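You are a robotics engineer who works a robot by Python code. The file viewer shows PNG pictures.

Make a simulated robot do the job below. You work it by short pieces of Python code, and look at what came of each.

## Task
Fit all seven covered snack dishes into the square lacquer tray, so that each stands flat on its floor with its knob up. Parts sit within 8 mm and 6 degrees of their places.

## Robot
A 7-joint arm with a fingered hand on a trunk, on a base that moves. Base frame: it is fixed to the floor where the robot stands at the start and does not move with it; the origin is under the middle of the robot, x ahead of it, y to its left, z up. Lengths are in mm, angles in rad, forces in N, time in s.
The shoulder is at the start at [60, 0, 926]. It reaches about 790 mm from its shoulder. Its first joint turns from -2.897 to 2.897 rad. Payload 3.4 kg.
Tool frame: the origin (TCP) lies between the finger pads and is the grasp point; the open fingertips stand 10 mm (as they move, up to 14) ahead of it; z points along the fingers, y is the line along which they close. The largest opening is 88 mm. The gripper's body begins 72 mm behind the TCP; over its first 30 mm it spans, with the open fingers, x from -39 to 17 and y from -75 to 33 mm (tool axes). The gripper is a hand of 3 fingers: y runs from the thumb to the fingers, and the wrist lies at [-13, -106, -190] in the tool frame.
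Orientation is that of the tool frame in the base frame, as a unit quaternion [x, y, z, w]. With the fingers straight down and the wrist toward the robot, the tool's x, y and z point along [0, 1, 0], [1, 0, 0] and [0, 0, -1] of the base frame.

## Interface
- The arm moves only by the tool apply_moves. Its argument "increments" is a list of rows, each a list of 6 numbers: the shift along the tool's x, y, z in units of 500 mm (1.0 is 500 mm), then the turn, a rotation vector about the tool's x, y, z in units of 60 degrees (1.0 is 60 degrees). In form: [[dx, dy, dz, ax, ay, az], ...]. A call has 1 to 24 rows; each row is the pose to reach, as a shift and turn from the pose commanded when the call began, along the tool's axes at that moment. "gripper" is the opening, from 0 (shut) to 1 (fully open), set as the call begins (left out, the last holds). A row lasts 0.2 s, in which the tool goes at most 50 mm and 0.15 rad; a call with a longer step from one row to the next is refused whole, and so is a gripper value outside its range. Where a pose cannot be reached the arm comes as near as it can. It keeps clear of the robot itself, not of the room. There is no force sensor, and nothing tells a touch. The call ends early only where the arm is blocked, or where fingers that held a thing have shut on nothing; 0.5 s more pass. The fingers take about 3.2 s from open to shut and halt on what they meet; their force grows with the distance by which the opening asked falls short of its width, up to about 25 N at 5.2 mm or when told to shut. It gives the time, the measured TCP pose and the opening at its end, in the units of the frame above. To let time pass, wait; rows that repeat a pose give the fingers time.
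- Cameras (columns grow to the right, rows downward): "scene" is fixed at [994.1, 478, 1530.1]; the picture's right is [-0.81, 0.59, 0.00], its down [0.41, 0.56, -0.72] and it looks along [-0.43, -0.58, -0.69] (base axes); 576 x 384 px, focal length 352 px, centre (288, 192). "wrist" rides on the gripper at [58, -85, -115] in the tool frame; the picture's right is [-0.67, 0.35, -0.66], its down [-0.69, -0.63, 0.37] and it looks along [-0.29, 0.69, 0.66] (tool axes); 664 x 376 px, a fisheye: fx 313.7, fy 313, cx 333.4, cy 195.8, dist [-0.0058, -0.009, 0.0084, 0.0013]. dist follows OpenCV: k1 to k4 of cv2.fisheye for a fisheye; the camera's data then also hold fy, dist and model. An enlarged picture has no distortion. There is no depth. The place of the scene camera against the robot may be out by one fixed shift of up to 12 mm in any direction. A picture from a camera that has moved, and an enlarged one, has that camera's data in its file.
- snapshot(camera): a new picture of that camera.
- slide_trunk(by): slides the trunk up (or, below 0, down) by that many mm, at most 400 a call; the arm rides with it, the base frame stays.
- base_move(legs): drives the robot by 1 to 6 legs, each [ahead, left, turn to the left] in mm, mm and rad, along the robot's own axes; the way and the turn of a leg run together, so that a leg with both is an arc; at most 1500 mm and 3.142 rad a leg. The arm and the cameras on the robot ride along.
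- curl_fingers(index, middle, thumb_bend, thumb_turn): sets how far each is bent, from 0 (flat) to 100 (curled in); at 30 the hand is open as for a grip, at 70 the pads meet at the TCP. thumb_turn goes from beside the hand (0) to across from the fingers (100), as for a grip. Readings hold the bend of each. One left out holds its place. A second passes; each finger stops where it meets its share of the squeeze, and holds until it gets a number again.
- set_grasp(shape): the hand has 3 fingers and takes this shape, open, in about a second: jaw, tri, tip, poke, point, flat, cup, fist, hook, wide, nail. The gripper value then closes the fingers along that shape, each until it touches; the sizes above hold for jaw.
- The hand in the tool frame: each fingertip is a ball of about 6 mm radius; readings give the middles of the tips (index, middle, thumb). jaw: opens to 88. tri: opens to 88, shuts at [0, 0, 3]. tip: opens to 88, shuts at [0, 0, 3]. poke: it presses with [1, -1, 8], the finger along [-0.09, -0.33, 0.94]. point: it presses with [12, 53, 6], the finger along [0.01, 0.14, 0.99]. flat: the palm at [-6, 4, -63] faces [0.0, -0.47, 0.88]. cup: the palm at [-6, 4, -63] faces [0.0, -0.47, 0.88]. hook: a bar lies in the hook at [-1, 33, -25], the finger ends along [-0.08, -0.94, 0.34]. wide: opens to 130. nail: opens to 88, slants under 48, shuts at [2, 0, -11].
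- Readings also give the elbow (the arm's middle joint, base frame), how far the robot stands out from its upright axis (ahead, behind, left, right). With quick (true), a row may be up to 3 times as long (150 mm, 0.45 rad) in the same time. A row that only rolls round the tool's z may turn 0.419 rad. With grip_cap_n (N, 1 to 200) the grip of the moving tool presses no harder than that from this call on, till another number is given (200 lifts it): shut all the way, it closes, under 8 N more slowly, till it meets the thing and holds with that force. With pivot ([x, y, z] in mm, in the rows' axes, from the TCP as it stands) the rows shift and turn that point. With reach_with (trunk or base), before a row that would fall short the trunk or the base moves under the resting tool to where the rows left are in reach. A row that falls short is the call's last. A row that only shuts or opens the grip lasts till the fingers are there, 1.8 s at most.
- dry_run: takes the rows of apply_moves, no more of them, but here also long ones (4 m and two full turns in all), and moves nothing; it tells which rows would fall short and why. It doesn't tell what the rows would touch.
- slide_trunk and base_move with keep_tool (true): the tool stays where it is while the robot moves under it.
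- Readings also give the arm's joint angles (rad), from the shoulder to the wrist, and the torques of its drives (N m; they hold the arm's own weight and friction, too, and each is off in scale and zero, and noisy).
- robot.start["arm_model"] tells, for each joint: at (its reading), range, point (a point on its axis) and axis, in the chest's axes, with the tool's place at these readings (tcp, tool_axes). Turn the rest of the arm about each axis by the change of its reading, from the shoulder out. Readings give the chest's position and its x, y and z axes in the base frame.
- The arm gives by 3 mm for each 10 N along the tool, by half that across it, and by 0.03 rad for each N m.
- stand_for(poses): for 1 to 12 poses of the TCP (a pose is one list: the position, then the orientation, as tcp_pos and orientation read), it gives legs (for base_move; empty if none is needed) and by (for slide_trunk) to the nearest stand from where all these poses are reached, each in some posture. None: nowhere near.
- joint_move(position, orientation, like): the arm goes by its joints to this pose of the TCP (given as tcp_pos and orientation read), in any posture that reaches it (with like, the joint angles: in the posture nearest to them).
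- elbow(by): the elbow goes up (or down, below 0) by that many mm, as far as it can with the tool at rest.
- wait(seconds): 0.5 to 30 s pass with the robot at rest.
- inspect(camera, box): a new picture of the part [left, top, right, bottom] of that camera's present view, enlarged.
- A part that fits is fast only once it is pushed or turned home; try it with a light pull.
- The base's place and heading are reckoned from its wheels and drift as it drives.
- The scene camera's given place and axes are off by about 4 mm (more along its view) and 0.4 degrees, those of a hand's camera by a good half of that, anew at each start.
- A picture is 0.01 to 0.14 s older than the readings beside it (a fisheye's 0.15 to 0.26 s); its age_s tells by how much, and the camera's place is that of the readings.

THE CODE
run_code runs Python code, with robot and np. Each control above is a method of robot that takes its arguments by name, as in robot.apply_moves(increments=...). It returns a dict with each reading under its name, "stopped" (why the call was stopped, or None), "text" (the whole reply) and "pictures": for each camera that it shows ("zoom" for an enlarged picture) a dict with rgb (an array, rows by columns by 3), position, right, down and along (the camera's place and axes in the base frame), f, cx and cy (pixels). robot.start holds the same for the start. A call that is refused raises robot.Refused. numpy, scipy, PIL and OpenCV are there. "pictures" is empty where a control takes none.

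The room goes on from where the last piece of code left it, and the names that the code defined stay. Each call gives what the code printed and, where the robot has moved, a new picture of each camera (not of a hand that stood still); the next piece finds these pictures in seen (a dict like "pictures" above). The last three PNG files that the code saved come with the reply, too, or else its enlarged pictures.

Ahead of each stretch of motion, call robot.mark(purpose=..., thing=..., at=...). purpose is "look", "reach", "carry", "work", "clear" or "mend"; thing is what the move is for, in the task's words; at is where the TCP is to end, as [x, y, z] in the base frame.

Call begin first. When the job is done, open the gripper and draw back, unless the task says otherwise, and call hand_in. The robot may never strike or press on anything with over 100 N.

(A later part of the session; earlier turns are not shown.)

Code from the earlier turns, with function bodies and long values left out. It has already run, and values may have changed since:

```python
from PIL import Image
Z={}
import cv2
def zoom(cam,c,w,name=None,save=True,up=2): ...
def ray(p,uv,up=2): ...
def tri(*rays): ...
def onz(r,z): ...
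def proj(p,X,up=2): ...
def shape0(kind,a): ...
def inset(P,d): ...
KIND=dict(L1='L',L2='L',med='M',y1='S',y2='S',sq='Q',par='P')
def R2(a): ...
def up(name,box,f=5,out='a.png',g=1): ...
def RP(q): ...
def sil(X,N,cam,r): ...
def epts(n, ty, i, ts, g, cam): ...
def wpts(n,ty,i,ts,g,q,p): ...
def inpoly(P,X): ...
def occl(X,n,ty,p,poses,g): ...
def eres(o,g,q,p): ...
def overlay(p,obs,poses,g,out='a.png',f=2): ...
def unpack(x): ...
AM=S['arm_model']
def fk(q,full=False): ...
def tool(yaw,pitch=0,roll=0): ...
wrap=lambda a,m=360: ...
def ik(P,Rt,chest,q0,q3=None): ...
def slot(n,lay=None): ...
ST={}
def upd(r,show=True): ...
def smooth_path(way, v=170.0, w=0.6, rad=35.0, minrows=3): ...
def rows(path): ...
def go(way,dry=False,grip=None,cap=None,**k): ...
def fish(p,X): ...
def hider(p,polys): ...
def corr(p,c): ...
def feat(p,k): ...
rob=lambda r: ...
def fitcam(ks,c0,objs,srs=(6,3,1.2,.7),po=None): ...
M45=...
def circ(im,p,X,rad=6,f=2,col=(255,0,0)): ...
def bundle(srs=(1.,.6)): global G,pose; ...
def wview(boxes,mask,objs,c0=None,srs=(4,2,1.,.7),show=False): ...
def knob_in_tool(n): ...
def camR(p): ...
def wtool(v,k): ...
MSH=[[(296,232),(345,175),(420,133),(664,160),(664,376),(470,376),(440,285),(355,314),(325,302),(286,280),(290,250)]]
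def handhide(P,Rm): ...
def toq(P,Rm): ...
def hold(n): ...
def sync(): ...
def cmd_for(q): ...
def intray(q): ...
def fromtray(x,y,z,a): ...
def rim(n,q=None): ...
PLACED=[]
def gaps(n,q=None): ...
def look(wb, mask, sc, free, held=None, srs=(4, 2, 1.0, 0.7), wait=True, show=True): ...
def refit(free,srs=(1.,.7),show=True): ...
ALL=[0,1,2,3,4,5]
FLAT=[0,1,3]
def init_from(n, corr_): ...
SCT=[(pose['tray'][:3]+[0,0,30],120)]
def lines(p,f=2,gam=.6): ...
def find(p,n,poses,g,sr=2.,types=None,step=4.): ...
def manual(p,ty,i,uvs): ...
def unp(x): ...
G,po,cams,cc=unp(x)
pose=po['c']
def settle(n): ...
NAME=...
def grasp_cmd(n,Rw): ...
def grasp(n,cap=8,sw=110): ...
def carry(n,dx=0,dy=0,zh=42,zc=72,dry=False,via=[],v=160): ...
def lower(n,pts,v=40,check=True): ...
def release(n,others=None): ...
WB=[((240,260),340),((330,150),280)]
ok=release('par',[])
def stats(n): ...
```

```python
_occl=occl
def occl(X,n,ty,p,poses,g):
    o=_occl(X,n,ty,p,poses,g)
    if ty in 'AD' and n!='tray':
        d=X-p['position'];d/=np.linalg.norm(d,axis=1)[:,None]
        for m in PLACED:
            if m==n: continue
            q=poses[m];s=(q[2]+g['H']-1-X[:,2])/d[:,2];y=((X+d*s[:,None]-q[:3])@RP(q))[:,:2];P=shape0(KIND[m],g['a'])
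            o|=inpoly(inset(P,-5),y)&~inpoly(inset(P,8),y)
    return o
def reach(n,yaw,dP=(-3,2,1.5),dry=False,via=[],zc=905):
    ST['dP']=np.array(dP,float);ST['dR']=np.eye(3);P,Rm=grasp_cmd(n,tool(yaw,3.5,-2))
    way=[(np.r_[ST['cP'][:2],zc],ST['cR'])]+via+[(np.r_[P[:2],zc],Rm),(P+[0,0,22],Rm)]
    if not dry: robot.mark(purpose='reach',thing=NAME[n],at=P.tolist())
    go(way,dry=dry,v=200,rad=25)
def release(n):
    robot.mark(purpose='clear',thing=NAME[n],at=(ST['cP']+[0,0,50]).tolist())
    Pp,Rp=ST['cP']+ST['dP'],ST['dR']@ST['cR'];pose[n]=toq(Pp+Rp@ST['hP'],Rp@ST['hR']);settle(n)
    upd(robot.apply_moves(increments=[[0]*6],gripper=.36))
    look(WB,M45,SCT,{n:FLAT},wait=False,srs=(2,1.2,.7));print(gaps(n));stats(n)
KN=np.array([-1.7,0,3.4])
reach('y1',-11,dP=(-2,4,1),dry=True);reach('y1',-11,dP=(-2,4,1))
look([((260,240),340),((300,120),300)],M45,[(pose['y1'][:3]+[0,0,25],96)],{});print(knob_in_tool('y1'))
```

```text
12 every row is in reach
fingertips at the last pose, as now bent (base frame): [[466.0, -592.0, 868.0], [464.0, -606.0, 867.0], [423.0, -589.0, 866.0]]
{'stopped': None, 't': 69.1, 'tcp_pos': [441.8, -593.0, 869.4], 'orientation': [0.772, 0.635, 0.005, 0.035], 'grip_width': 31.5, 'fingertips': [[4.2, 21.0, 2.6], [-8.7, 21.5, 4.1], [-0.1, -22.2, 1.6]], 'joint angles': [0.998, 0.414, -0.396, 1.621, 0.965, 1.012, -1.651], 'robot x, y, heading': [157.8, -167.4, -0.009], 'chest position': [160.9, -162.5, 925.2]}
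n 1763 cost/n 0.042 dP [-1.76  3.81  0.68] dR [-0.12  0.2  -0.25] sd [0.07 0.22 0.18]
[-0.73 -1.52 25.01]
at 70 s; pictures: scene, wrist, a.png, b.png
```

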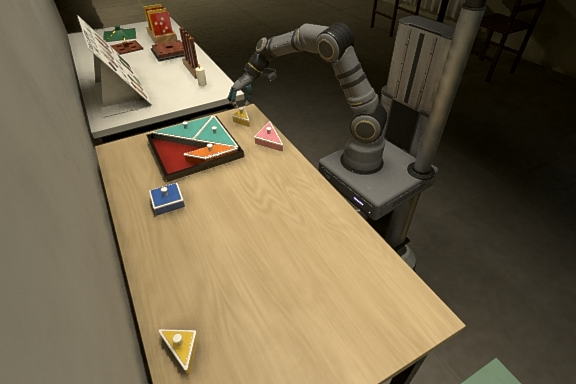

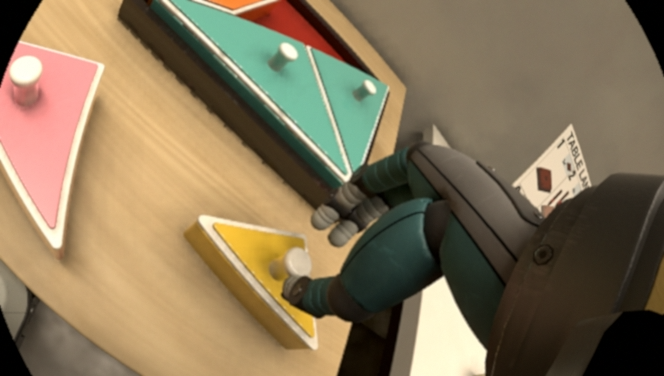

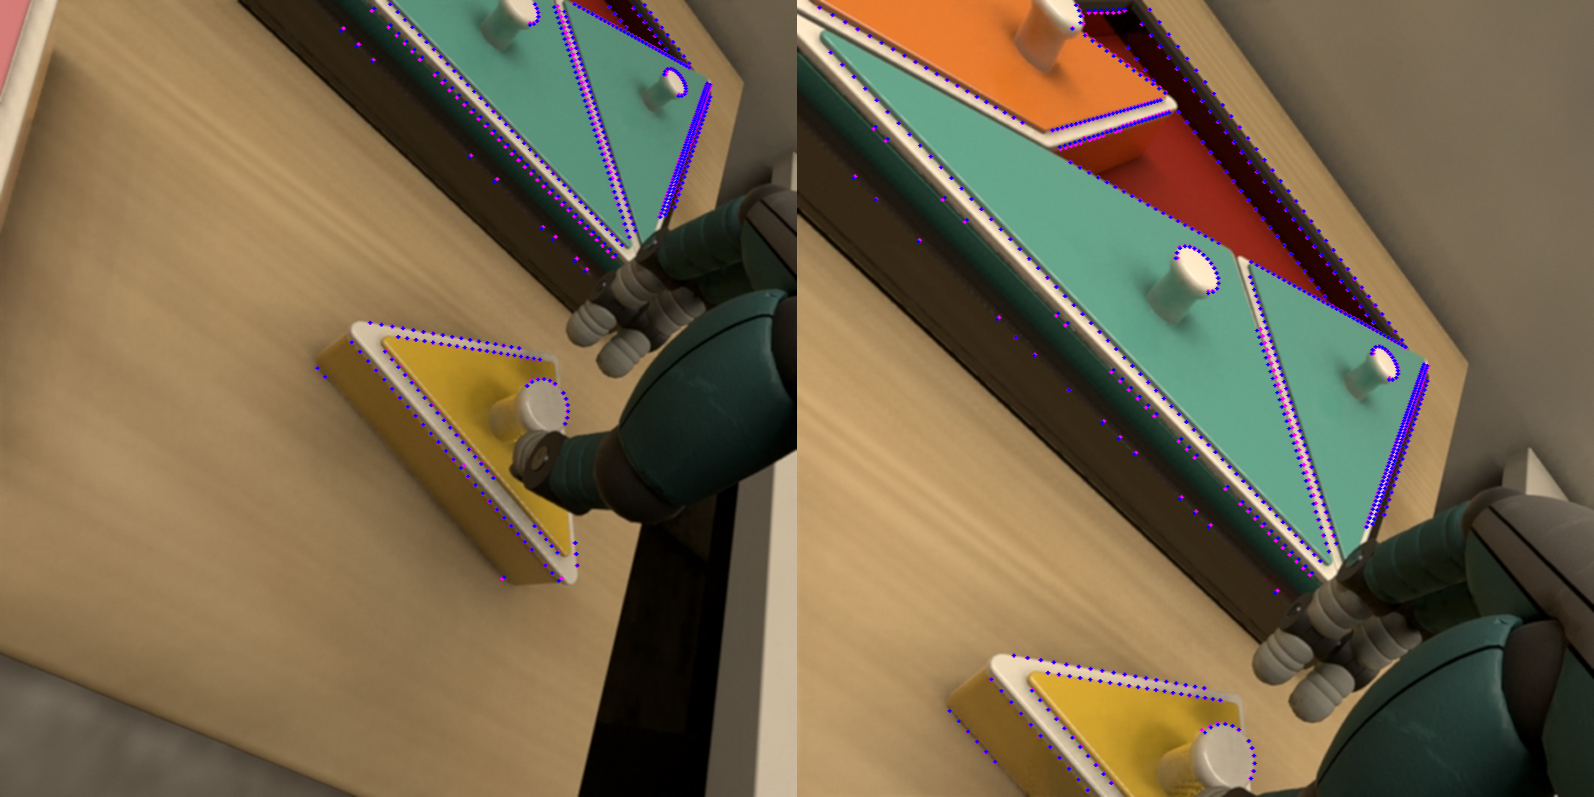

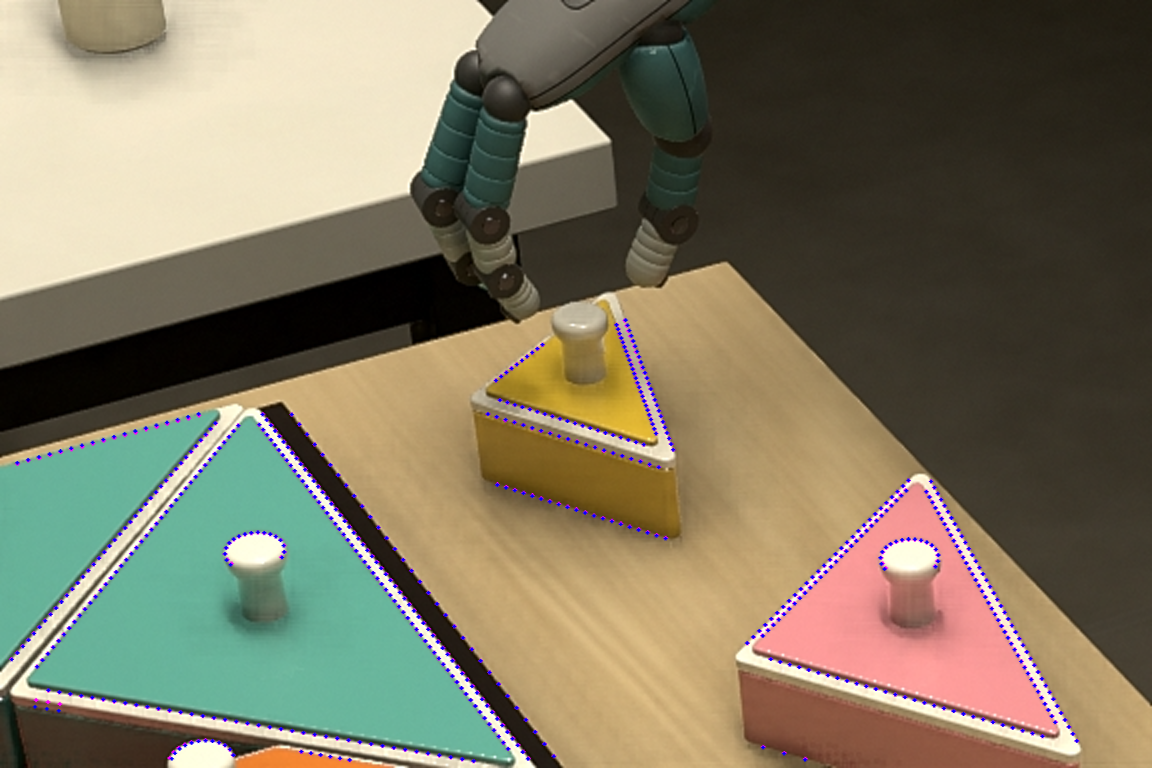

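```python
grasp('y1',8)
if 4<ST['r']['grip_width']<14 and abs(knob_in_tool('y1')-KN).max()<3.5:
    ST['dP']=np.array([-3,4,1.]);ST['dR']=np.eye(3)
    carry('y1',3,-1,zc=70,dry=True);carry('y1',3,-1,zc=70)
    WB=[((270,250),260),((200,160),360)]
    look(WB,MSH,SCT,{'y1':ALL},held='y1',srs=(6,3,1.5,.7));print(ST['r']['fingertips'],gaps('y1'));stats('y1')
```

```text
{'stopped': None, 't': 70.8, 'tcp_pos': [443.1, -592.5, 846.9], 'orientation': [0.771, 0.635, 0.005, 0.035], 'grip_width': 31.5, 'fingertips': [[4.2, 21.0, 2.6], [-8.7, 21.5, 4.1], [-0.1, -22.2, 1.6]], 'joint angles': [1.009, 0.438, -0.38, 1.656, 1.002, 0.974, -1.707], 'robot x, y, heading': [157.8, -167.4, -0.009], 'chest position': [160.9, -162.5, 925.2]}
{'stopped': None, 't': 72.6, 'tcp_pos': [443.2, -592.5, 846.8], 'orientation': [0.771, 0.635, 0.005, 0.035], 'grip_width': 6.3, 'fingertips': [[5.4, 4.7, 3.4], [-9.9, 7.7, 4.2], [0.3, -11.9, 1.7]], 'joint angles': [1.009, 0.438, -0.38, 1.656, 1.004, 0.974, -1.707], 'robot x, y, heading': [157.8, -167.4, -0.009], 'chest position': [160.9, -162.6, 925.2]}
n 1146 cost/n 0.037 dP [-1.4   3.75  1.47] dR [-0.03  0.38 -0.11] sd [0.43 0.61 0.48]
  y1 [ 438.   -591.94  802.62 -111.52   -0.42   -0.17] tray [-221.37  -91.45   -8.05 -104.14   -0.4    -0.23] sd [0.41 0.34 0.23 0.29 0.39 0.6 ] pts [112, 76]
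[-4.49 -3.86  4.55]
at 73 s; pictures: scene, wrist, 172_zoom.png, 173_zoom.png
```

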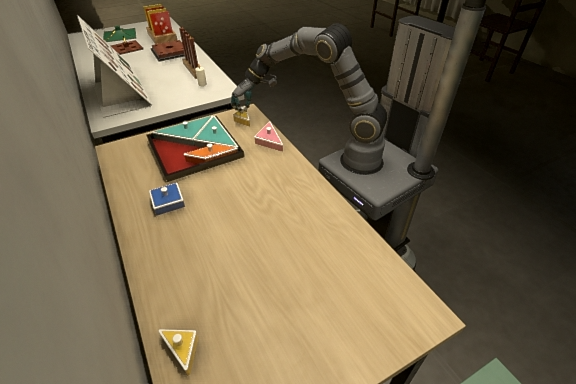

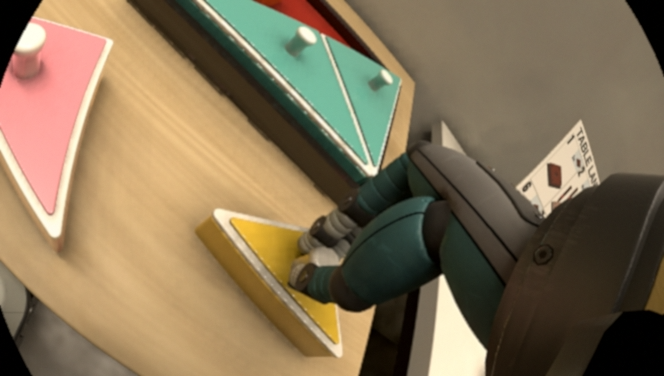

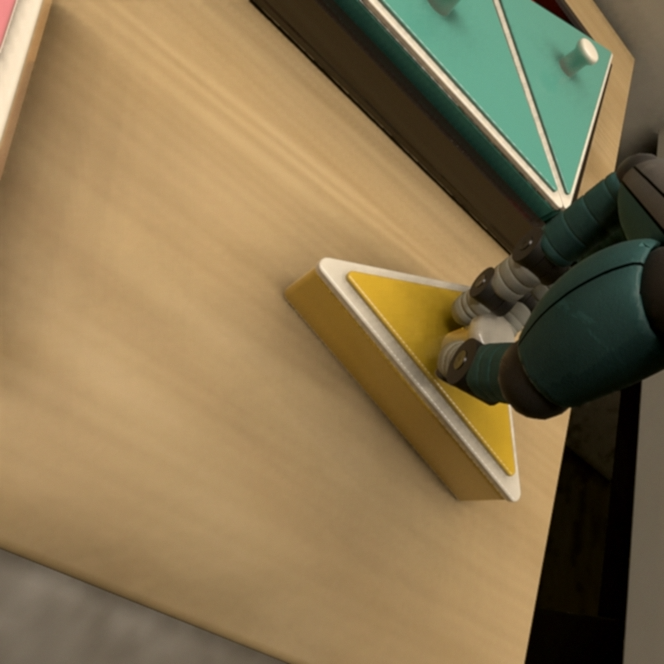

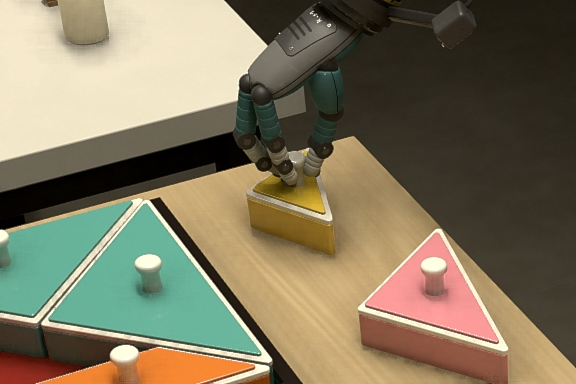

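```python
look([((260,240),340),((300,120),300)],MSH,[(pose['y1'][:3]+[0,0,25],60)],{'y1':ALL},srs=(4,2,1,.7));print(knob_in_tool('y1'),ST['r']['fingertips'],ST['r']['bend'],ST['r']['grip_width'])
zoom('wrist',(320,255),110,'w3_f',up=1.5);
```

```text
n 1307 cost/n 0.052 dP [-1.14  3.81  1.05] dR [-0.03  0.25 -0.13] sd [0.17 0.34 0.2 ]
  y1 [ 438.31 -589.47  803.7  -115.79    2.05    1.54] tray [-221.38  -88.96   -6.96 -108.41    1.84    1.79] sd [0.31 0.22 0.17 0.27 0.35 0.43] pts [112, 61, 64]
[-2.18 -4.2   2.92] [[5.4, 4.7, 3.4], [-9.9, 7.7, 4.2], [0.6, -13.0, 1.9]] [70.0, 68.0, 64.0, 100.0] 7.2
at 73 s; pictures: scene, wrist, a.png, b.png, w3_f.png
```

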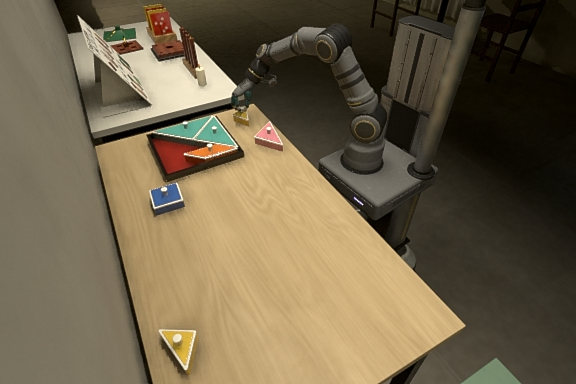

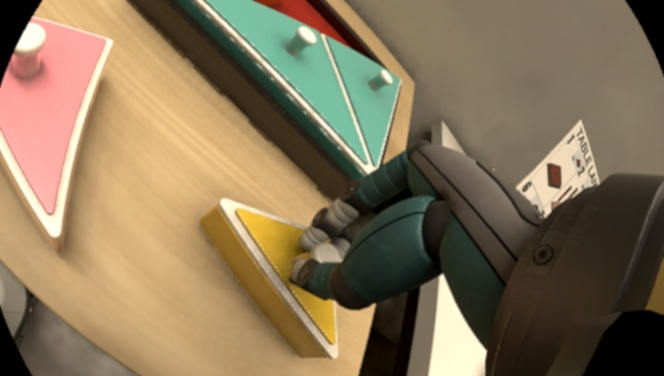

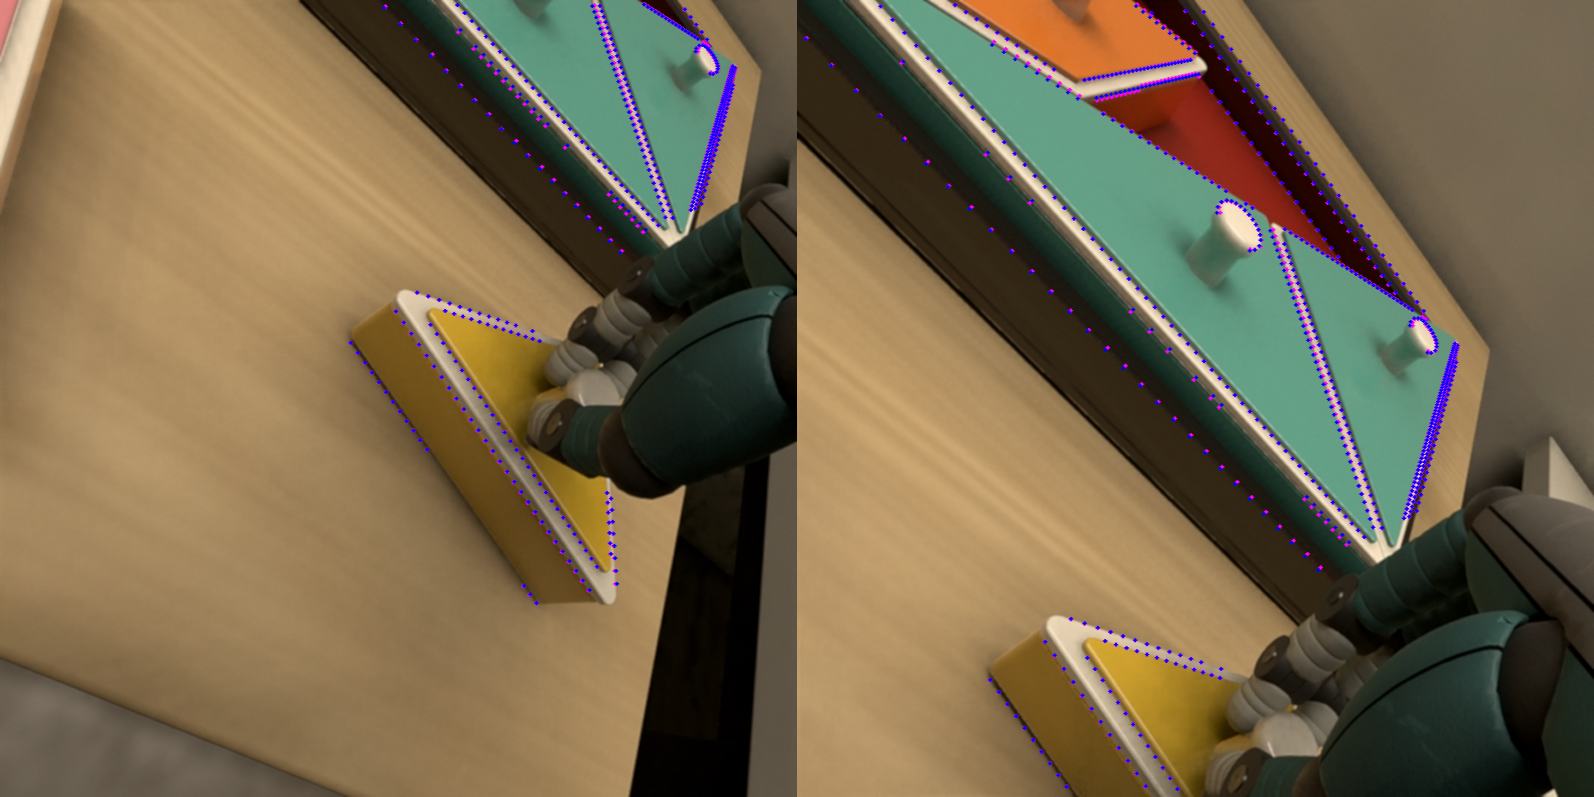

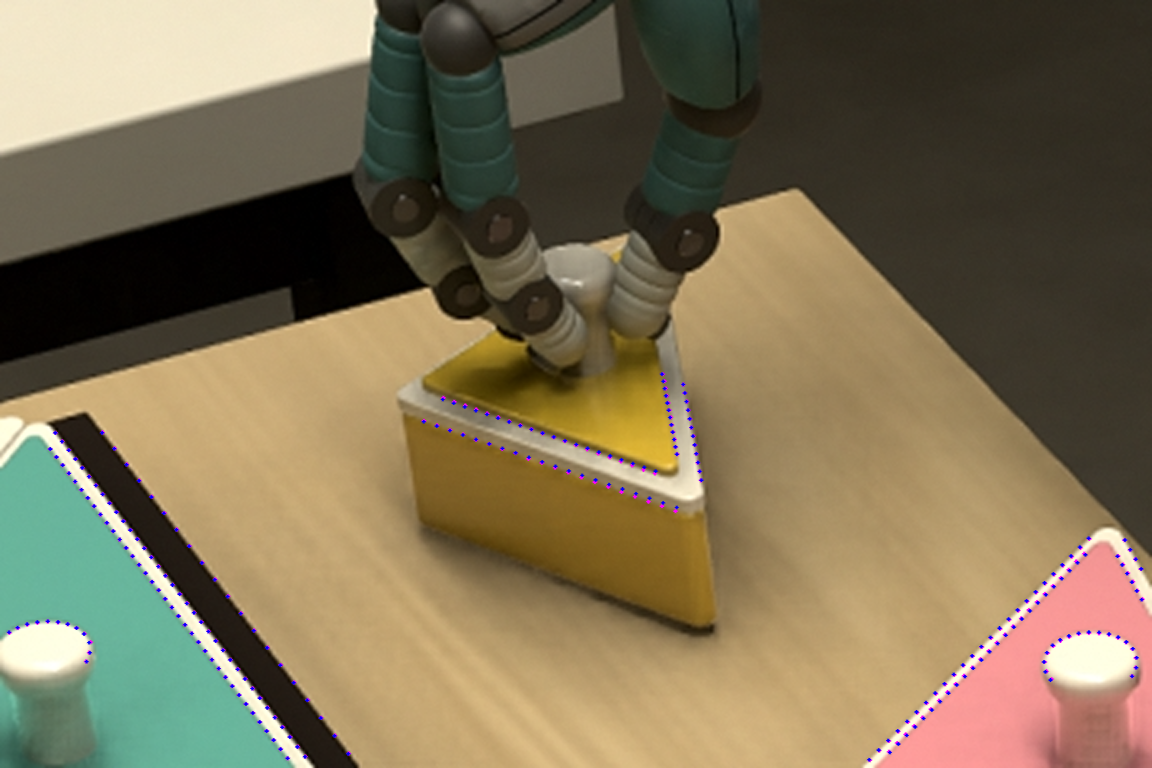

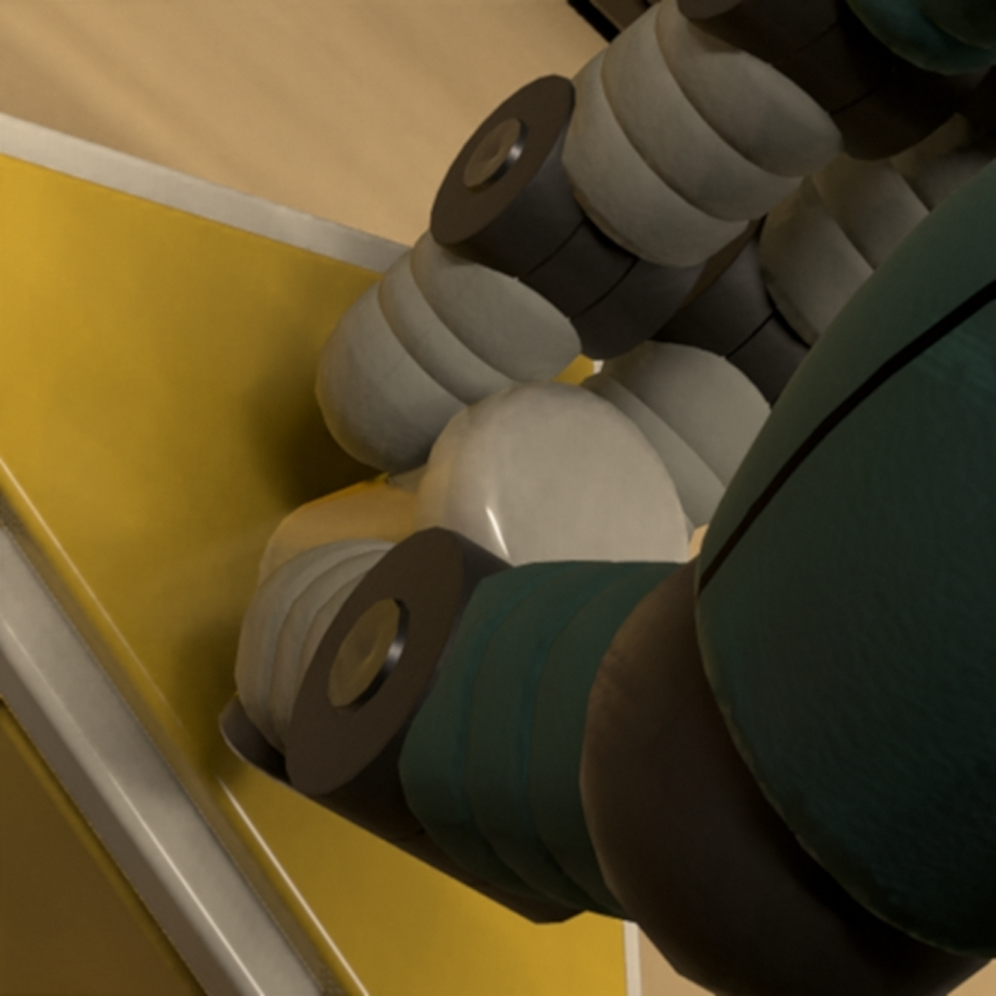

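```python
hold('y1');ST['dP']=np.array([-3,4,1.]);ST['dR']=np.eye(3)
carry('y1',3,-1,zc=70,dry=True);carry('y1',3,-1,zc=70)
WB=[((270,250),260),((200,160),360)]
look(WB,MSH,SCT,{'y1':ALL},held='y1',srs=(6,3,1.5,.7));print(ST['r']['fingertips'],gaps('y1'));stats('y1')
```

```text
19 every row is in reach
fingertips at the last pose, as now bent (base frame): [[690.0, -504.0, 894.0], [676.0, -508.0, 894.0], [684.0, -487.0, 893.0]]
{'stopped': None, 't': 77.2, 'tcp_pos': [684.7, -497.8, 896.3], 'orientation': [0.996, 0.066, -0.031, 0.048], 'grip_width': 7.4, 'fingertips': [[5.4, 4.7, 3.4], [-9.9, 7.7, 4.2], [-0.3, -12.3, 1.5]], 'joint angles': [-0.051, 0.813, -0.888, 1.141, -0.007, 0.96, 0.908], 'robot x, y, heading': [157.8, -167.4, -0.009], 'chest position': [161.5, -162.2, 925.2]}
n 1226 cost/n 0.03 dP [-3.96  3.66  1.01] dR [ 0.18 -0.06  0.26] sd [0.22 0.19 0.2 ]
  y1 [ 678.11 -493.43  852.33  171.13   -0.63   -3.14] tray [  4.1   37.08  41.67 178.51  -0.22  -3.2 ] sd [0.3  0.44 0.3  0.4  0.49 0.47] pts [89, 91, 71]
[[5.4, 4.7, 3.4], [-9.9, 7.7, 4.2], [-0.3, -12.3, 1.5]] {'L1': 3.8, 'L2': 4.4, 'par': 4.5}
w29_0 [('C', 0, 18, -0.01), ('D', 0, 25, -0.16), ('E', 0, 7, 0.25), ('A', 1, 8, 0.09), ('B', 1, 7, -0.19), ('A', 2, 11, 0.04), ('B', 2, 13, 0.02)]
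w29_1 [('C', 0, 20, 0.08), ('D', 0, 25, -0.3), ('E', 0, 7, 0.33), ('A', 1, 8, -0.28), ('B', 1, 7, 0.01), ('A', 2, 11, -0.03), ('B', 2, 13, 0.05)]
sw29_0 [('C', 0, 19, -0.0), ('D', 0, 19, -0.84), ('A', 1, 5, -0.13), ('B', 1, 12, 0.42), ('A', 2, 4, -0.13), ('B', 2, 12, -0.35)]
at 78 s; pictures: scene, wrist, a.png, b.png
```

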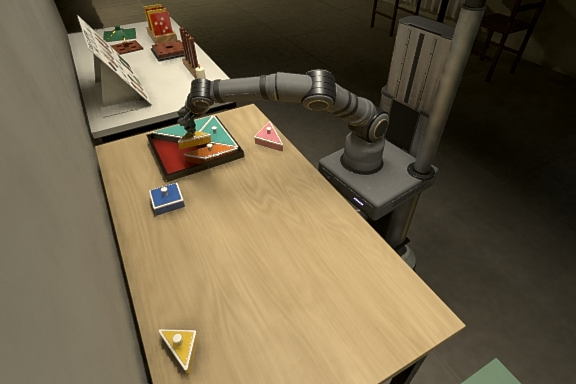

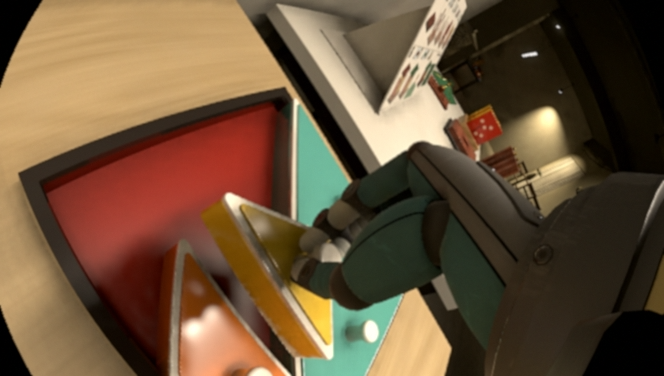

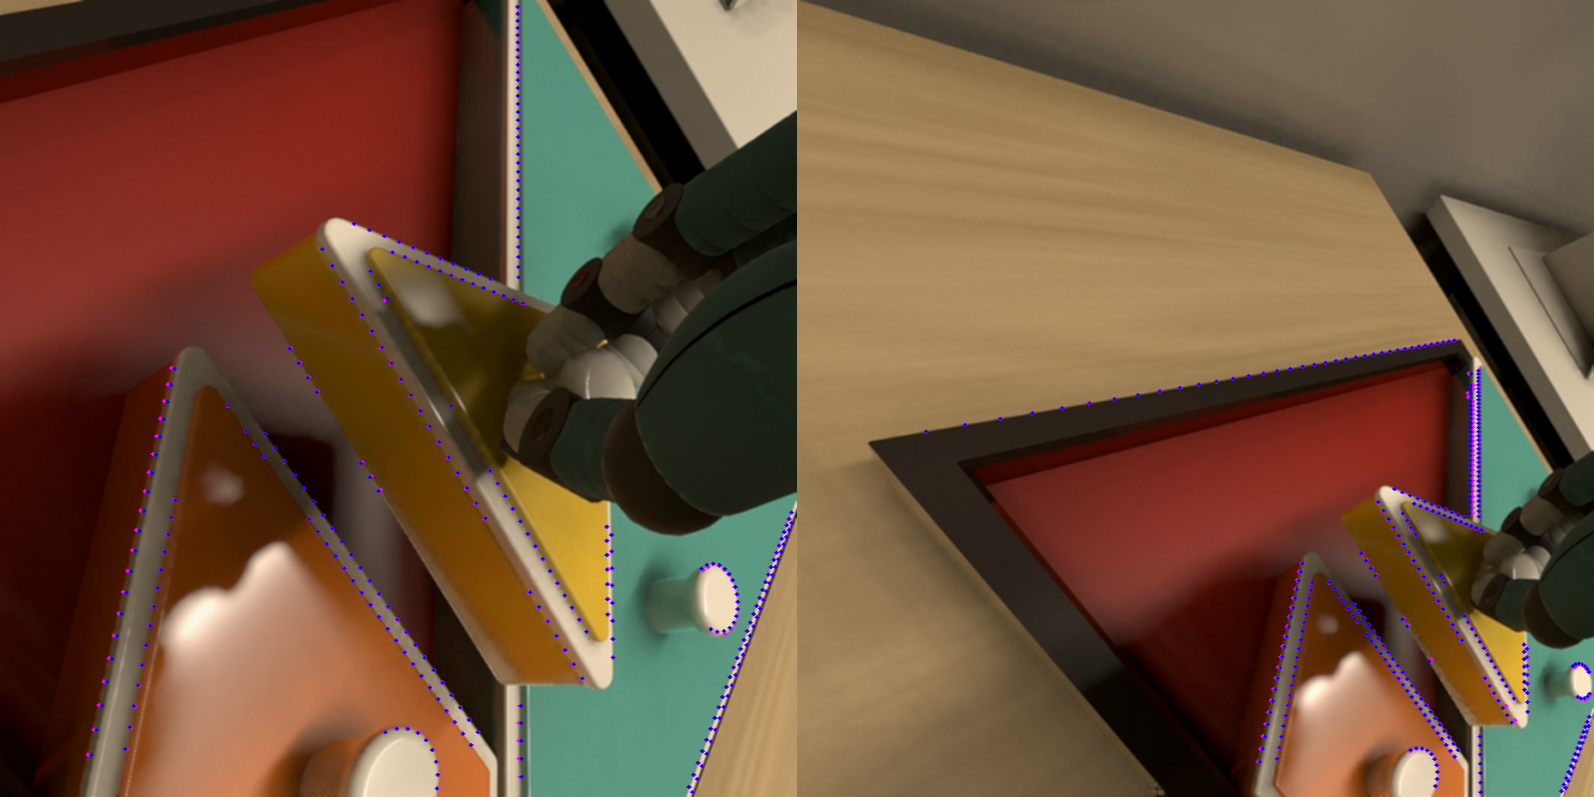

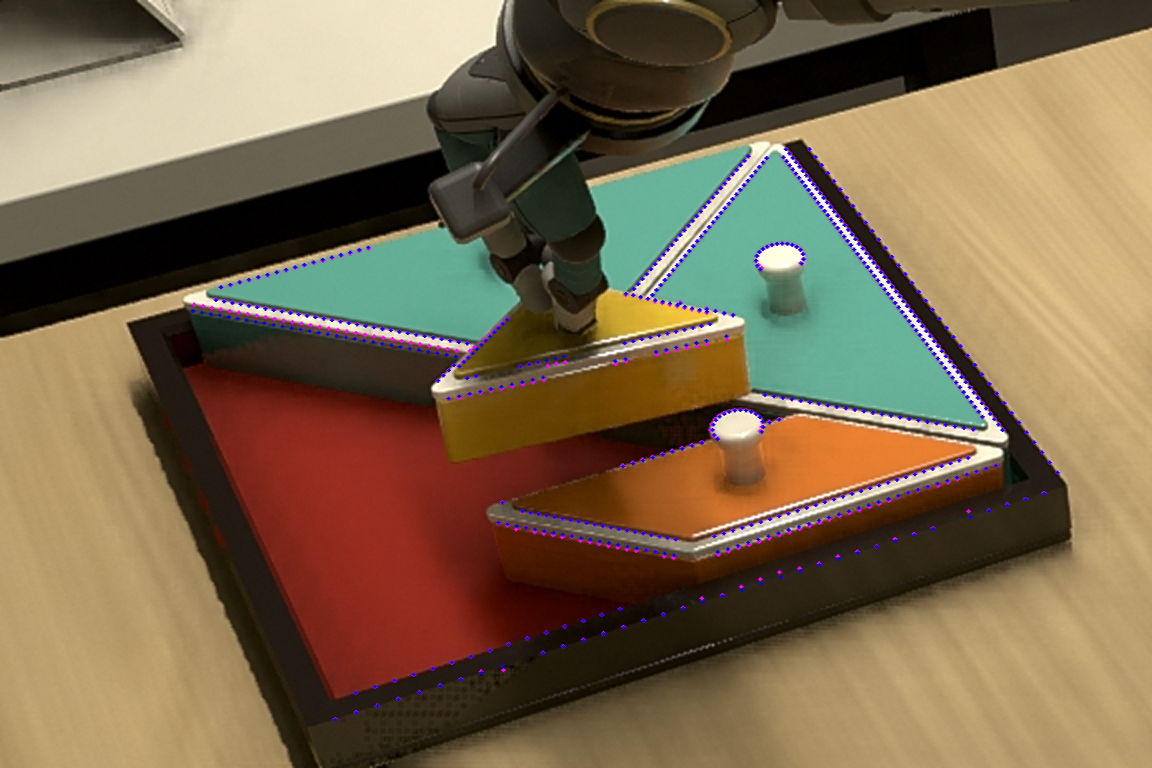

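```python
lower('y1',[(3,38.3,35),(2,38.7,20),(-2,40.2,3)])
look(WB,MSH,SCT,{'y1':ALL},held='y1',srs=(2.5,1.2,.7));print(ST['r']['fingertips'],gaps('y1'));stats('y1')
```

```text
(3, 38.3, 35) {'L1': 4.4, 'L2': 5.4, 'par': 4.2}
(2, 38.7, 20) {'L1': 4.0, 'L2': 5.4, 'par': 3.8}
(-2, 40.2, 3) {'L1': 2.2, 'L2': 6.3, 'par': 2.3}
{'stopped': None, 't': 79.3, 'tcp_pos': [682.8, -496.1, 857.4], 'orientation': [0.994, 0.078, -0.058, 0.042], 'grip_width': 8.4, 'fingertips': [[5.4, 4.7, 3.4], [-9.9, 7.7, 4.2], [-0.3, -12.3, 1.5]], 'joint angles': [-0.056, 0.862, -0.869, 1.189, -0.014, 0.913, 0.908], 'robot x, y, heading': [157.8, -167.4, -0.009], 'chest position': [161.6, -162.2, 925.2]}
n 978 cost/n 0.04 dP [-4.22  2.94  1.5 ] dR [ 0.12 -0.08 -0.11] sd [0.24 0.14 0.18]
  y1 [ 672.56 -489.25  814.79  174.37    0.83   -0.9 ] tray [  -1.94   40.51    4.13 -178.25    0.93   -0.78] sd [0.35 0.59 0.36 0.42 0.57 0.53] pts [56, 61, 51]
[[5.4, 4.7, 3.4], [-8.6, 8.0, 2.0], [-0.3, -12.3, 1.5]] {'L1': 1.3, 'L2': 6.6, 'par': 0.5}
w30_0 [('C', 0, 21, -0.02), ('B', 1, 7, -0.17), ('A', 2, 15, 0.03), ('B', 2, 13, 0.01)]
w30_1 [('C', 0, 26, 0.07), ('B', 1, 7, 0.08), ('A', 2, 15, -0.01), ('B', 2, 13, 0.1)]
sw30_0 [('C', 0, 14, -0.3), ('B', 1, 11, 0.3), ('A', 2, 14, -0.2), ('B', 2, 12, -0.19)]
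at 80 s; pictures: scene, wrist, a.png, b.png
```

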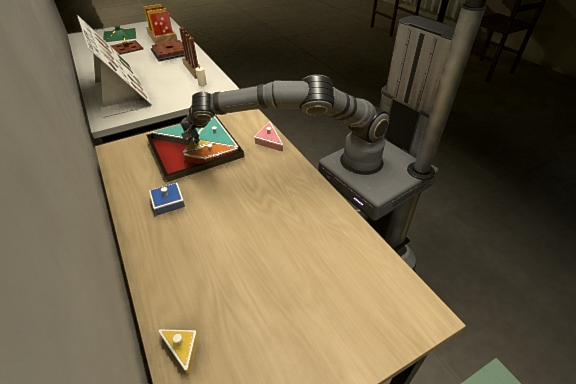

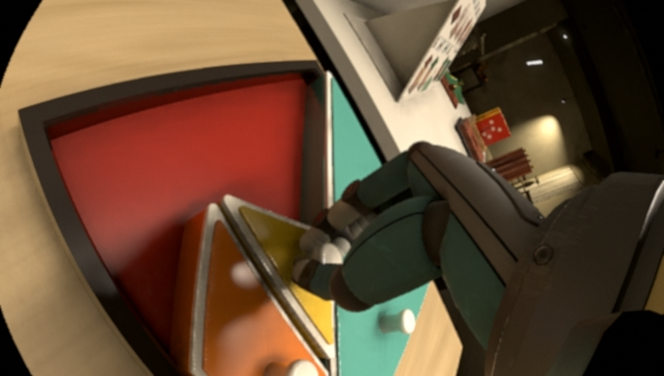

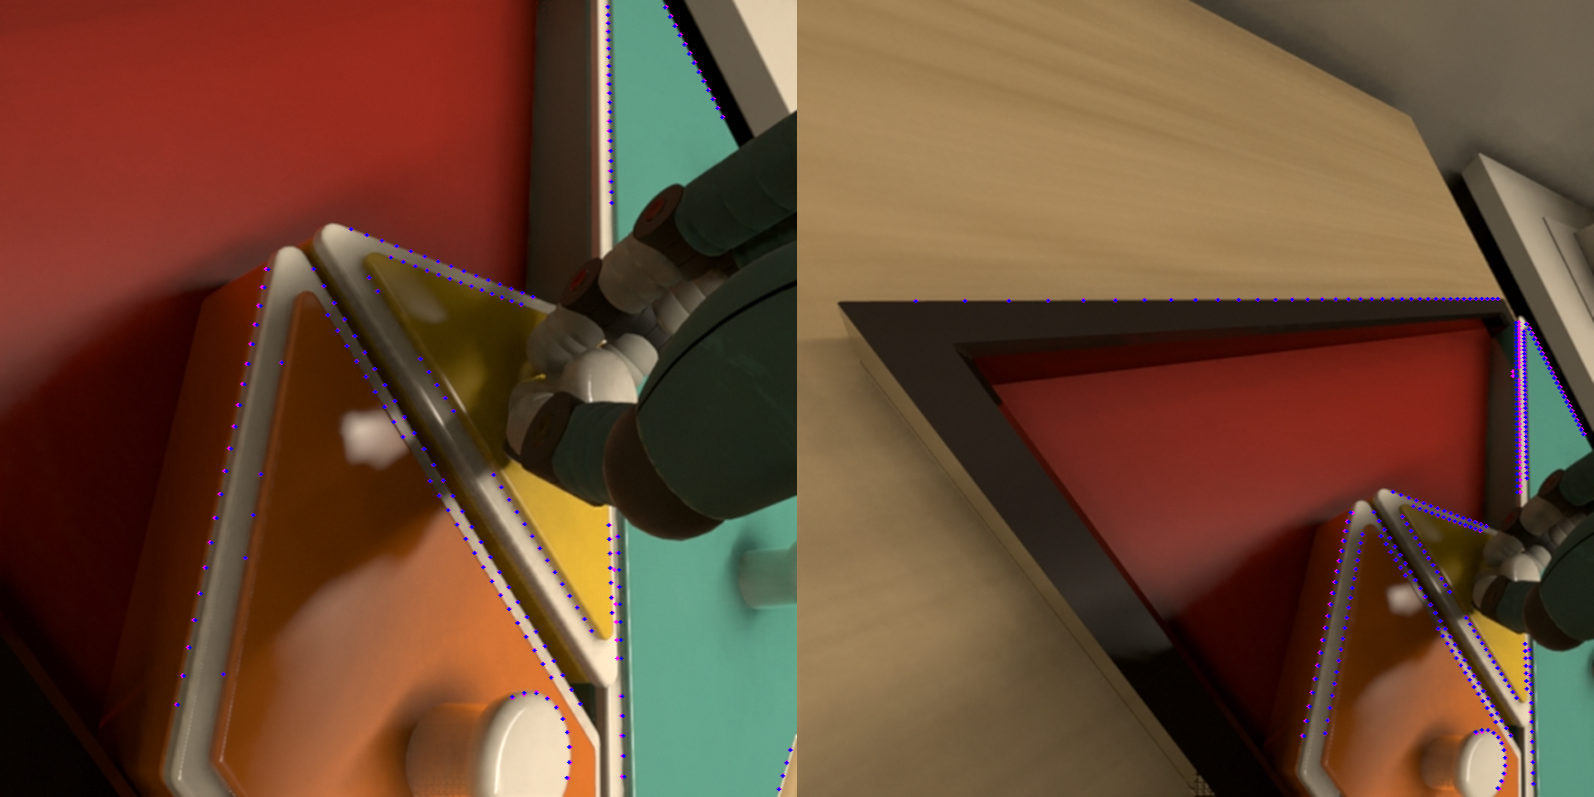

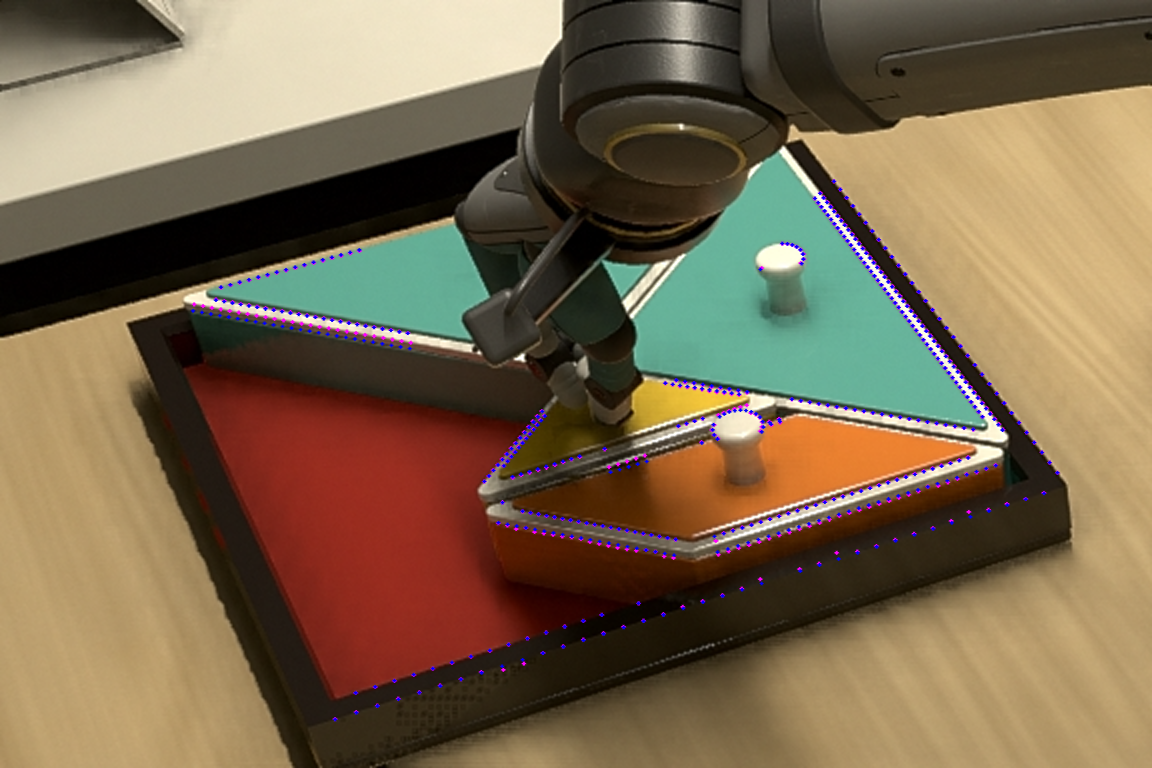

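```python
lower('y1',[(-2.8,40.7,-.5,.5)])
release('y1')
ch=np.array(ST['r']['chest position'])
for y in (-70,-80,-90): print(y,ik([*pose['med'][:2],847],tool(y,3.5,-2),ch,AM['at'],0),ik([*slot('med')[:2],920],tool(y+55,3.5,-2),ch,AM['at'],0))
dPs,dRs=ST['dP'],ST['dR']
reach('med',-85,dP=(-2,2,1),dry=True)
```

```text
(-2.8, 40.7, -0.5, 0.5) {'L1': 1.9, 'L2': 6.9, 'par': 1.4}
{'stopped': None, 't': 80.7, 'tcp_pos': [683.4, -494.7, 853.3], 'orientation': [0.994, 0.066, -0.068, 0.047], 'grip_width': 8.8, 'fingertips': [[5.4, 4.7, 3.4], [-8.6, 8.0, 2.0], [-1.3, -11.5, 1.3]], 'joint angles': [-0.061, 0.89, -0.876, 1.164, -0.023, 0.941, 0.934], 'robot x, y, heading': [157.8, -167.5, -0.009], 'chest position': [161.4, -162.2, 925.3]}
{'stopped': None, 't': 82.1, 'tcp_pos': [682.6, -495.5, 852.6], 'orientation': [0.994, 0.066, -0.068, 0.047], 'grip_width': 31.3, 'fingertips': [[4.7, 20.6, 3.4], [-8.5, 22.0, 3.9], [0.3, -22.5, 2.0]], 'joint angles': [-0.061, 0.888, -0.876, 1.169, -0.023, 0.935, 0.932], 'robot x, y, heading': [157.8, -167.4, -0.009], 'chest position': [161.5, -162.1, 925.2]}
n 853 cost/n 0.048 dP [-3.77  2.91  2.05] dR [0.29 0.05 0.01] sd [0.3  0.16 0.2 ]
  y1 [ 672.43 -489.49  810.67  174.4     0.      0.  ] tray [  -2.04   40.26    0.   -178.22    0.      0.  ] sd [0.18 0.11 0.16] pts [39, 49, 47]
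{'L1': 1.1, 'L2': 6.4, 'par': 0.7}
w31_0 [('C', 0, 10, -0.07), ('A', 2, 9, -0.01), ('B', 2, 14, 0.01), ('K', 0, 6, -0.02)]
w31_1 [('C', 0, 16, -0.01), ('A', 2, 10, -0.04), ('B', 2, 16, 0.08), ('K', 0, 7, -0.04)]
sw31_0 [('C', 0, 20, 0.15), ('B', 1, 10, -1.84), ('A', 2, 8, -0.52), ('B', 2, 9, -0.53)]
-70 (array([ 0.71, -0.33,  0.  ,  2.52, -0.85,  0.47,  1.18]), np.float64(3.3837887818421944e-05)) (array([ 0.58,  0.68,  0.  ,  1.01,  0.26,  0.78, -0.45]), np.float64(2.301693678641918e-06))
-80 (array([ 0.64, -0.28,  0.  ,  2.48, -0.93,  0.62,  1.44]), np.float64(7.72180022769751e-05)) (array([ 0.54,  0.65,  0.  ,  1.06,  0.06,  0.73, -0.15]), np.float64(2.1049813378833936e-05))
-90 (array([ 0.58, -0.22,  0.  ,  2.43, -0.93,  0.77,  1.62]), np.float64(4.796873189890477e-05)) (array([ 0.5 ,  0.64,  0.  ,  1.07, -0.15,  0.73,  0.17]), np.float64(1.735848593489745e-06))
11 every row is in reach
fingertips at the last pose, as now bent (base frame): [[446.0, -438.0, 867.0], [432.0, -440.0, 867.0], [438.0, -394.0, 866.0]]
at 82 s; pictures: scene, wrist, a.png, b.png
```

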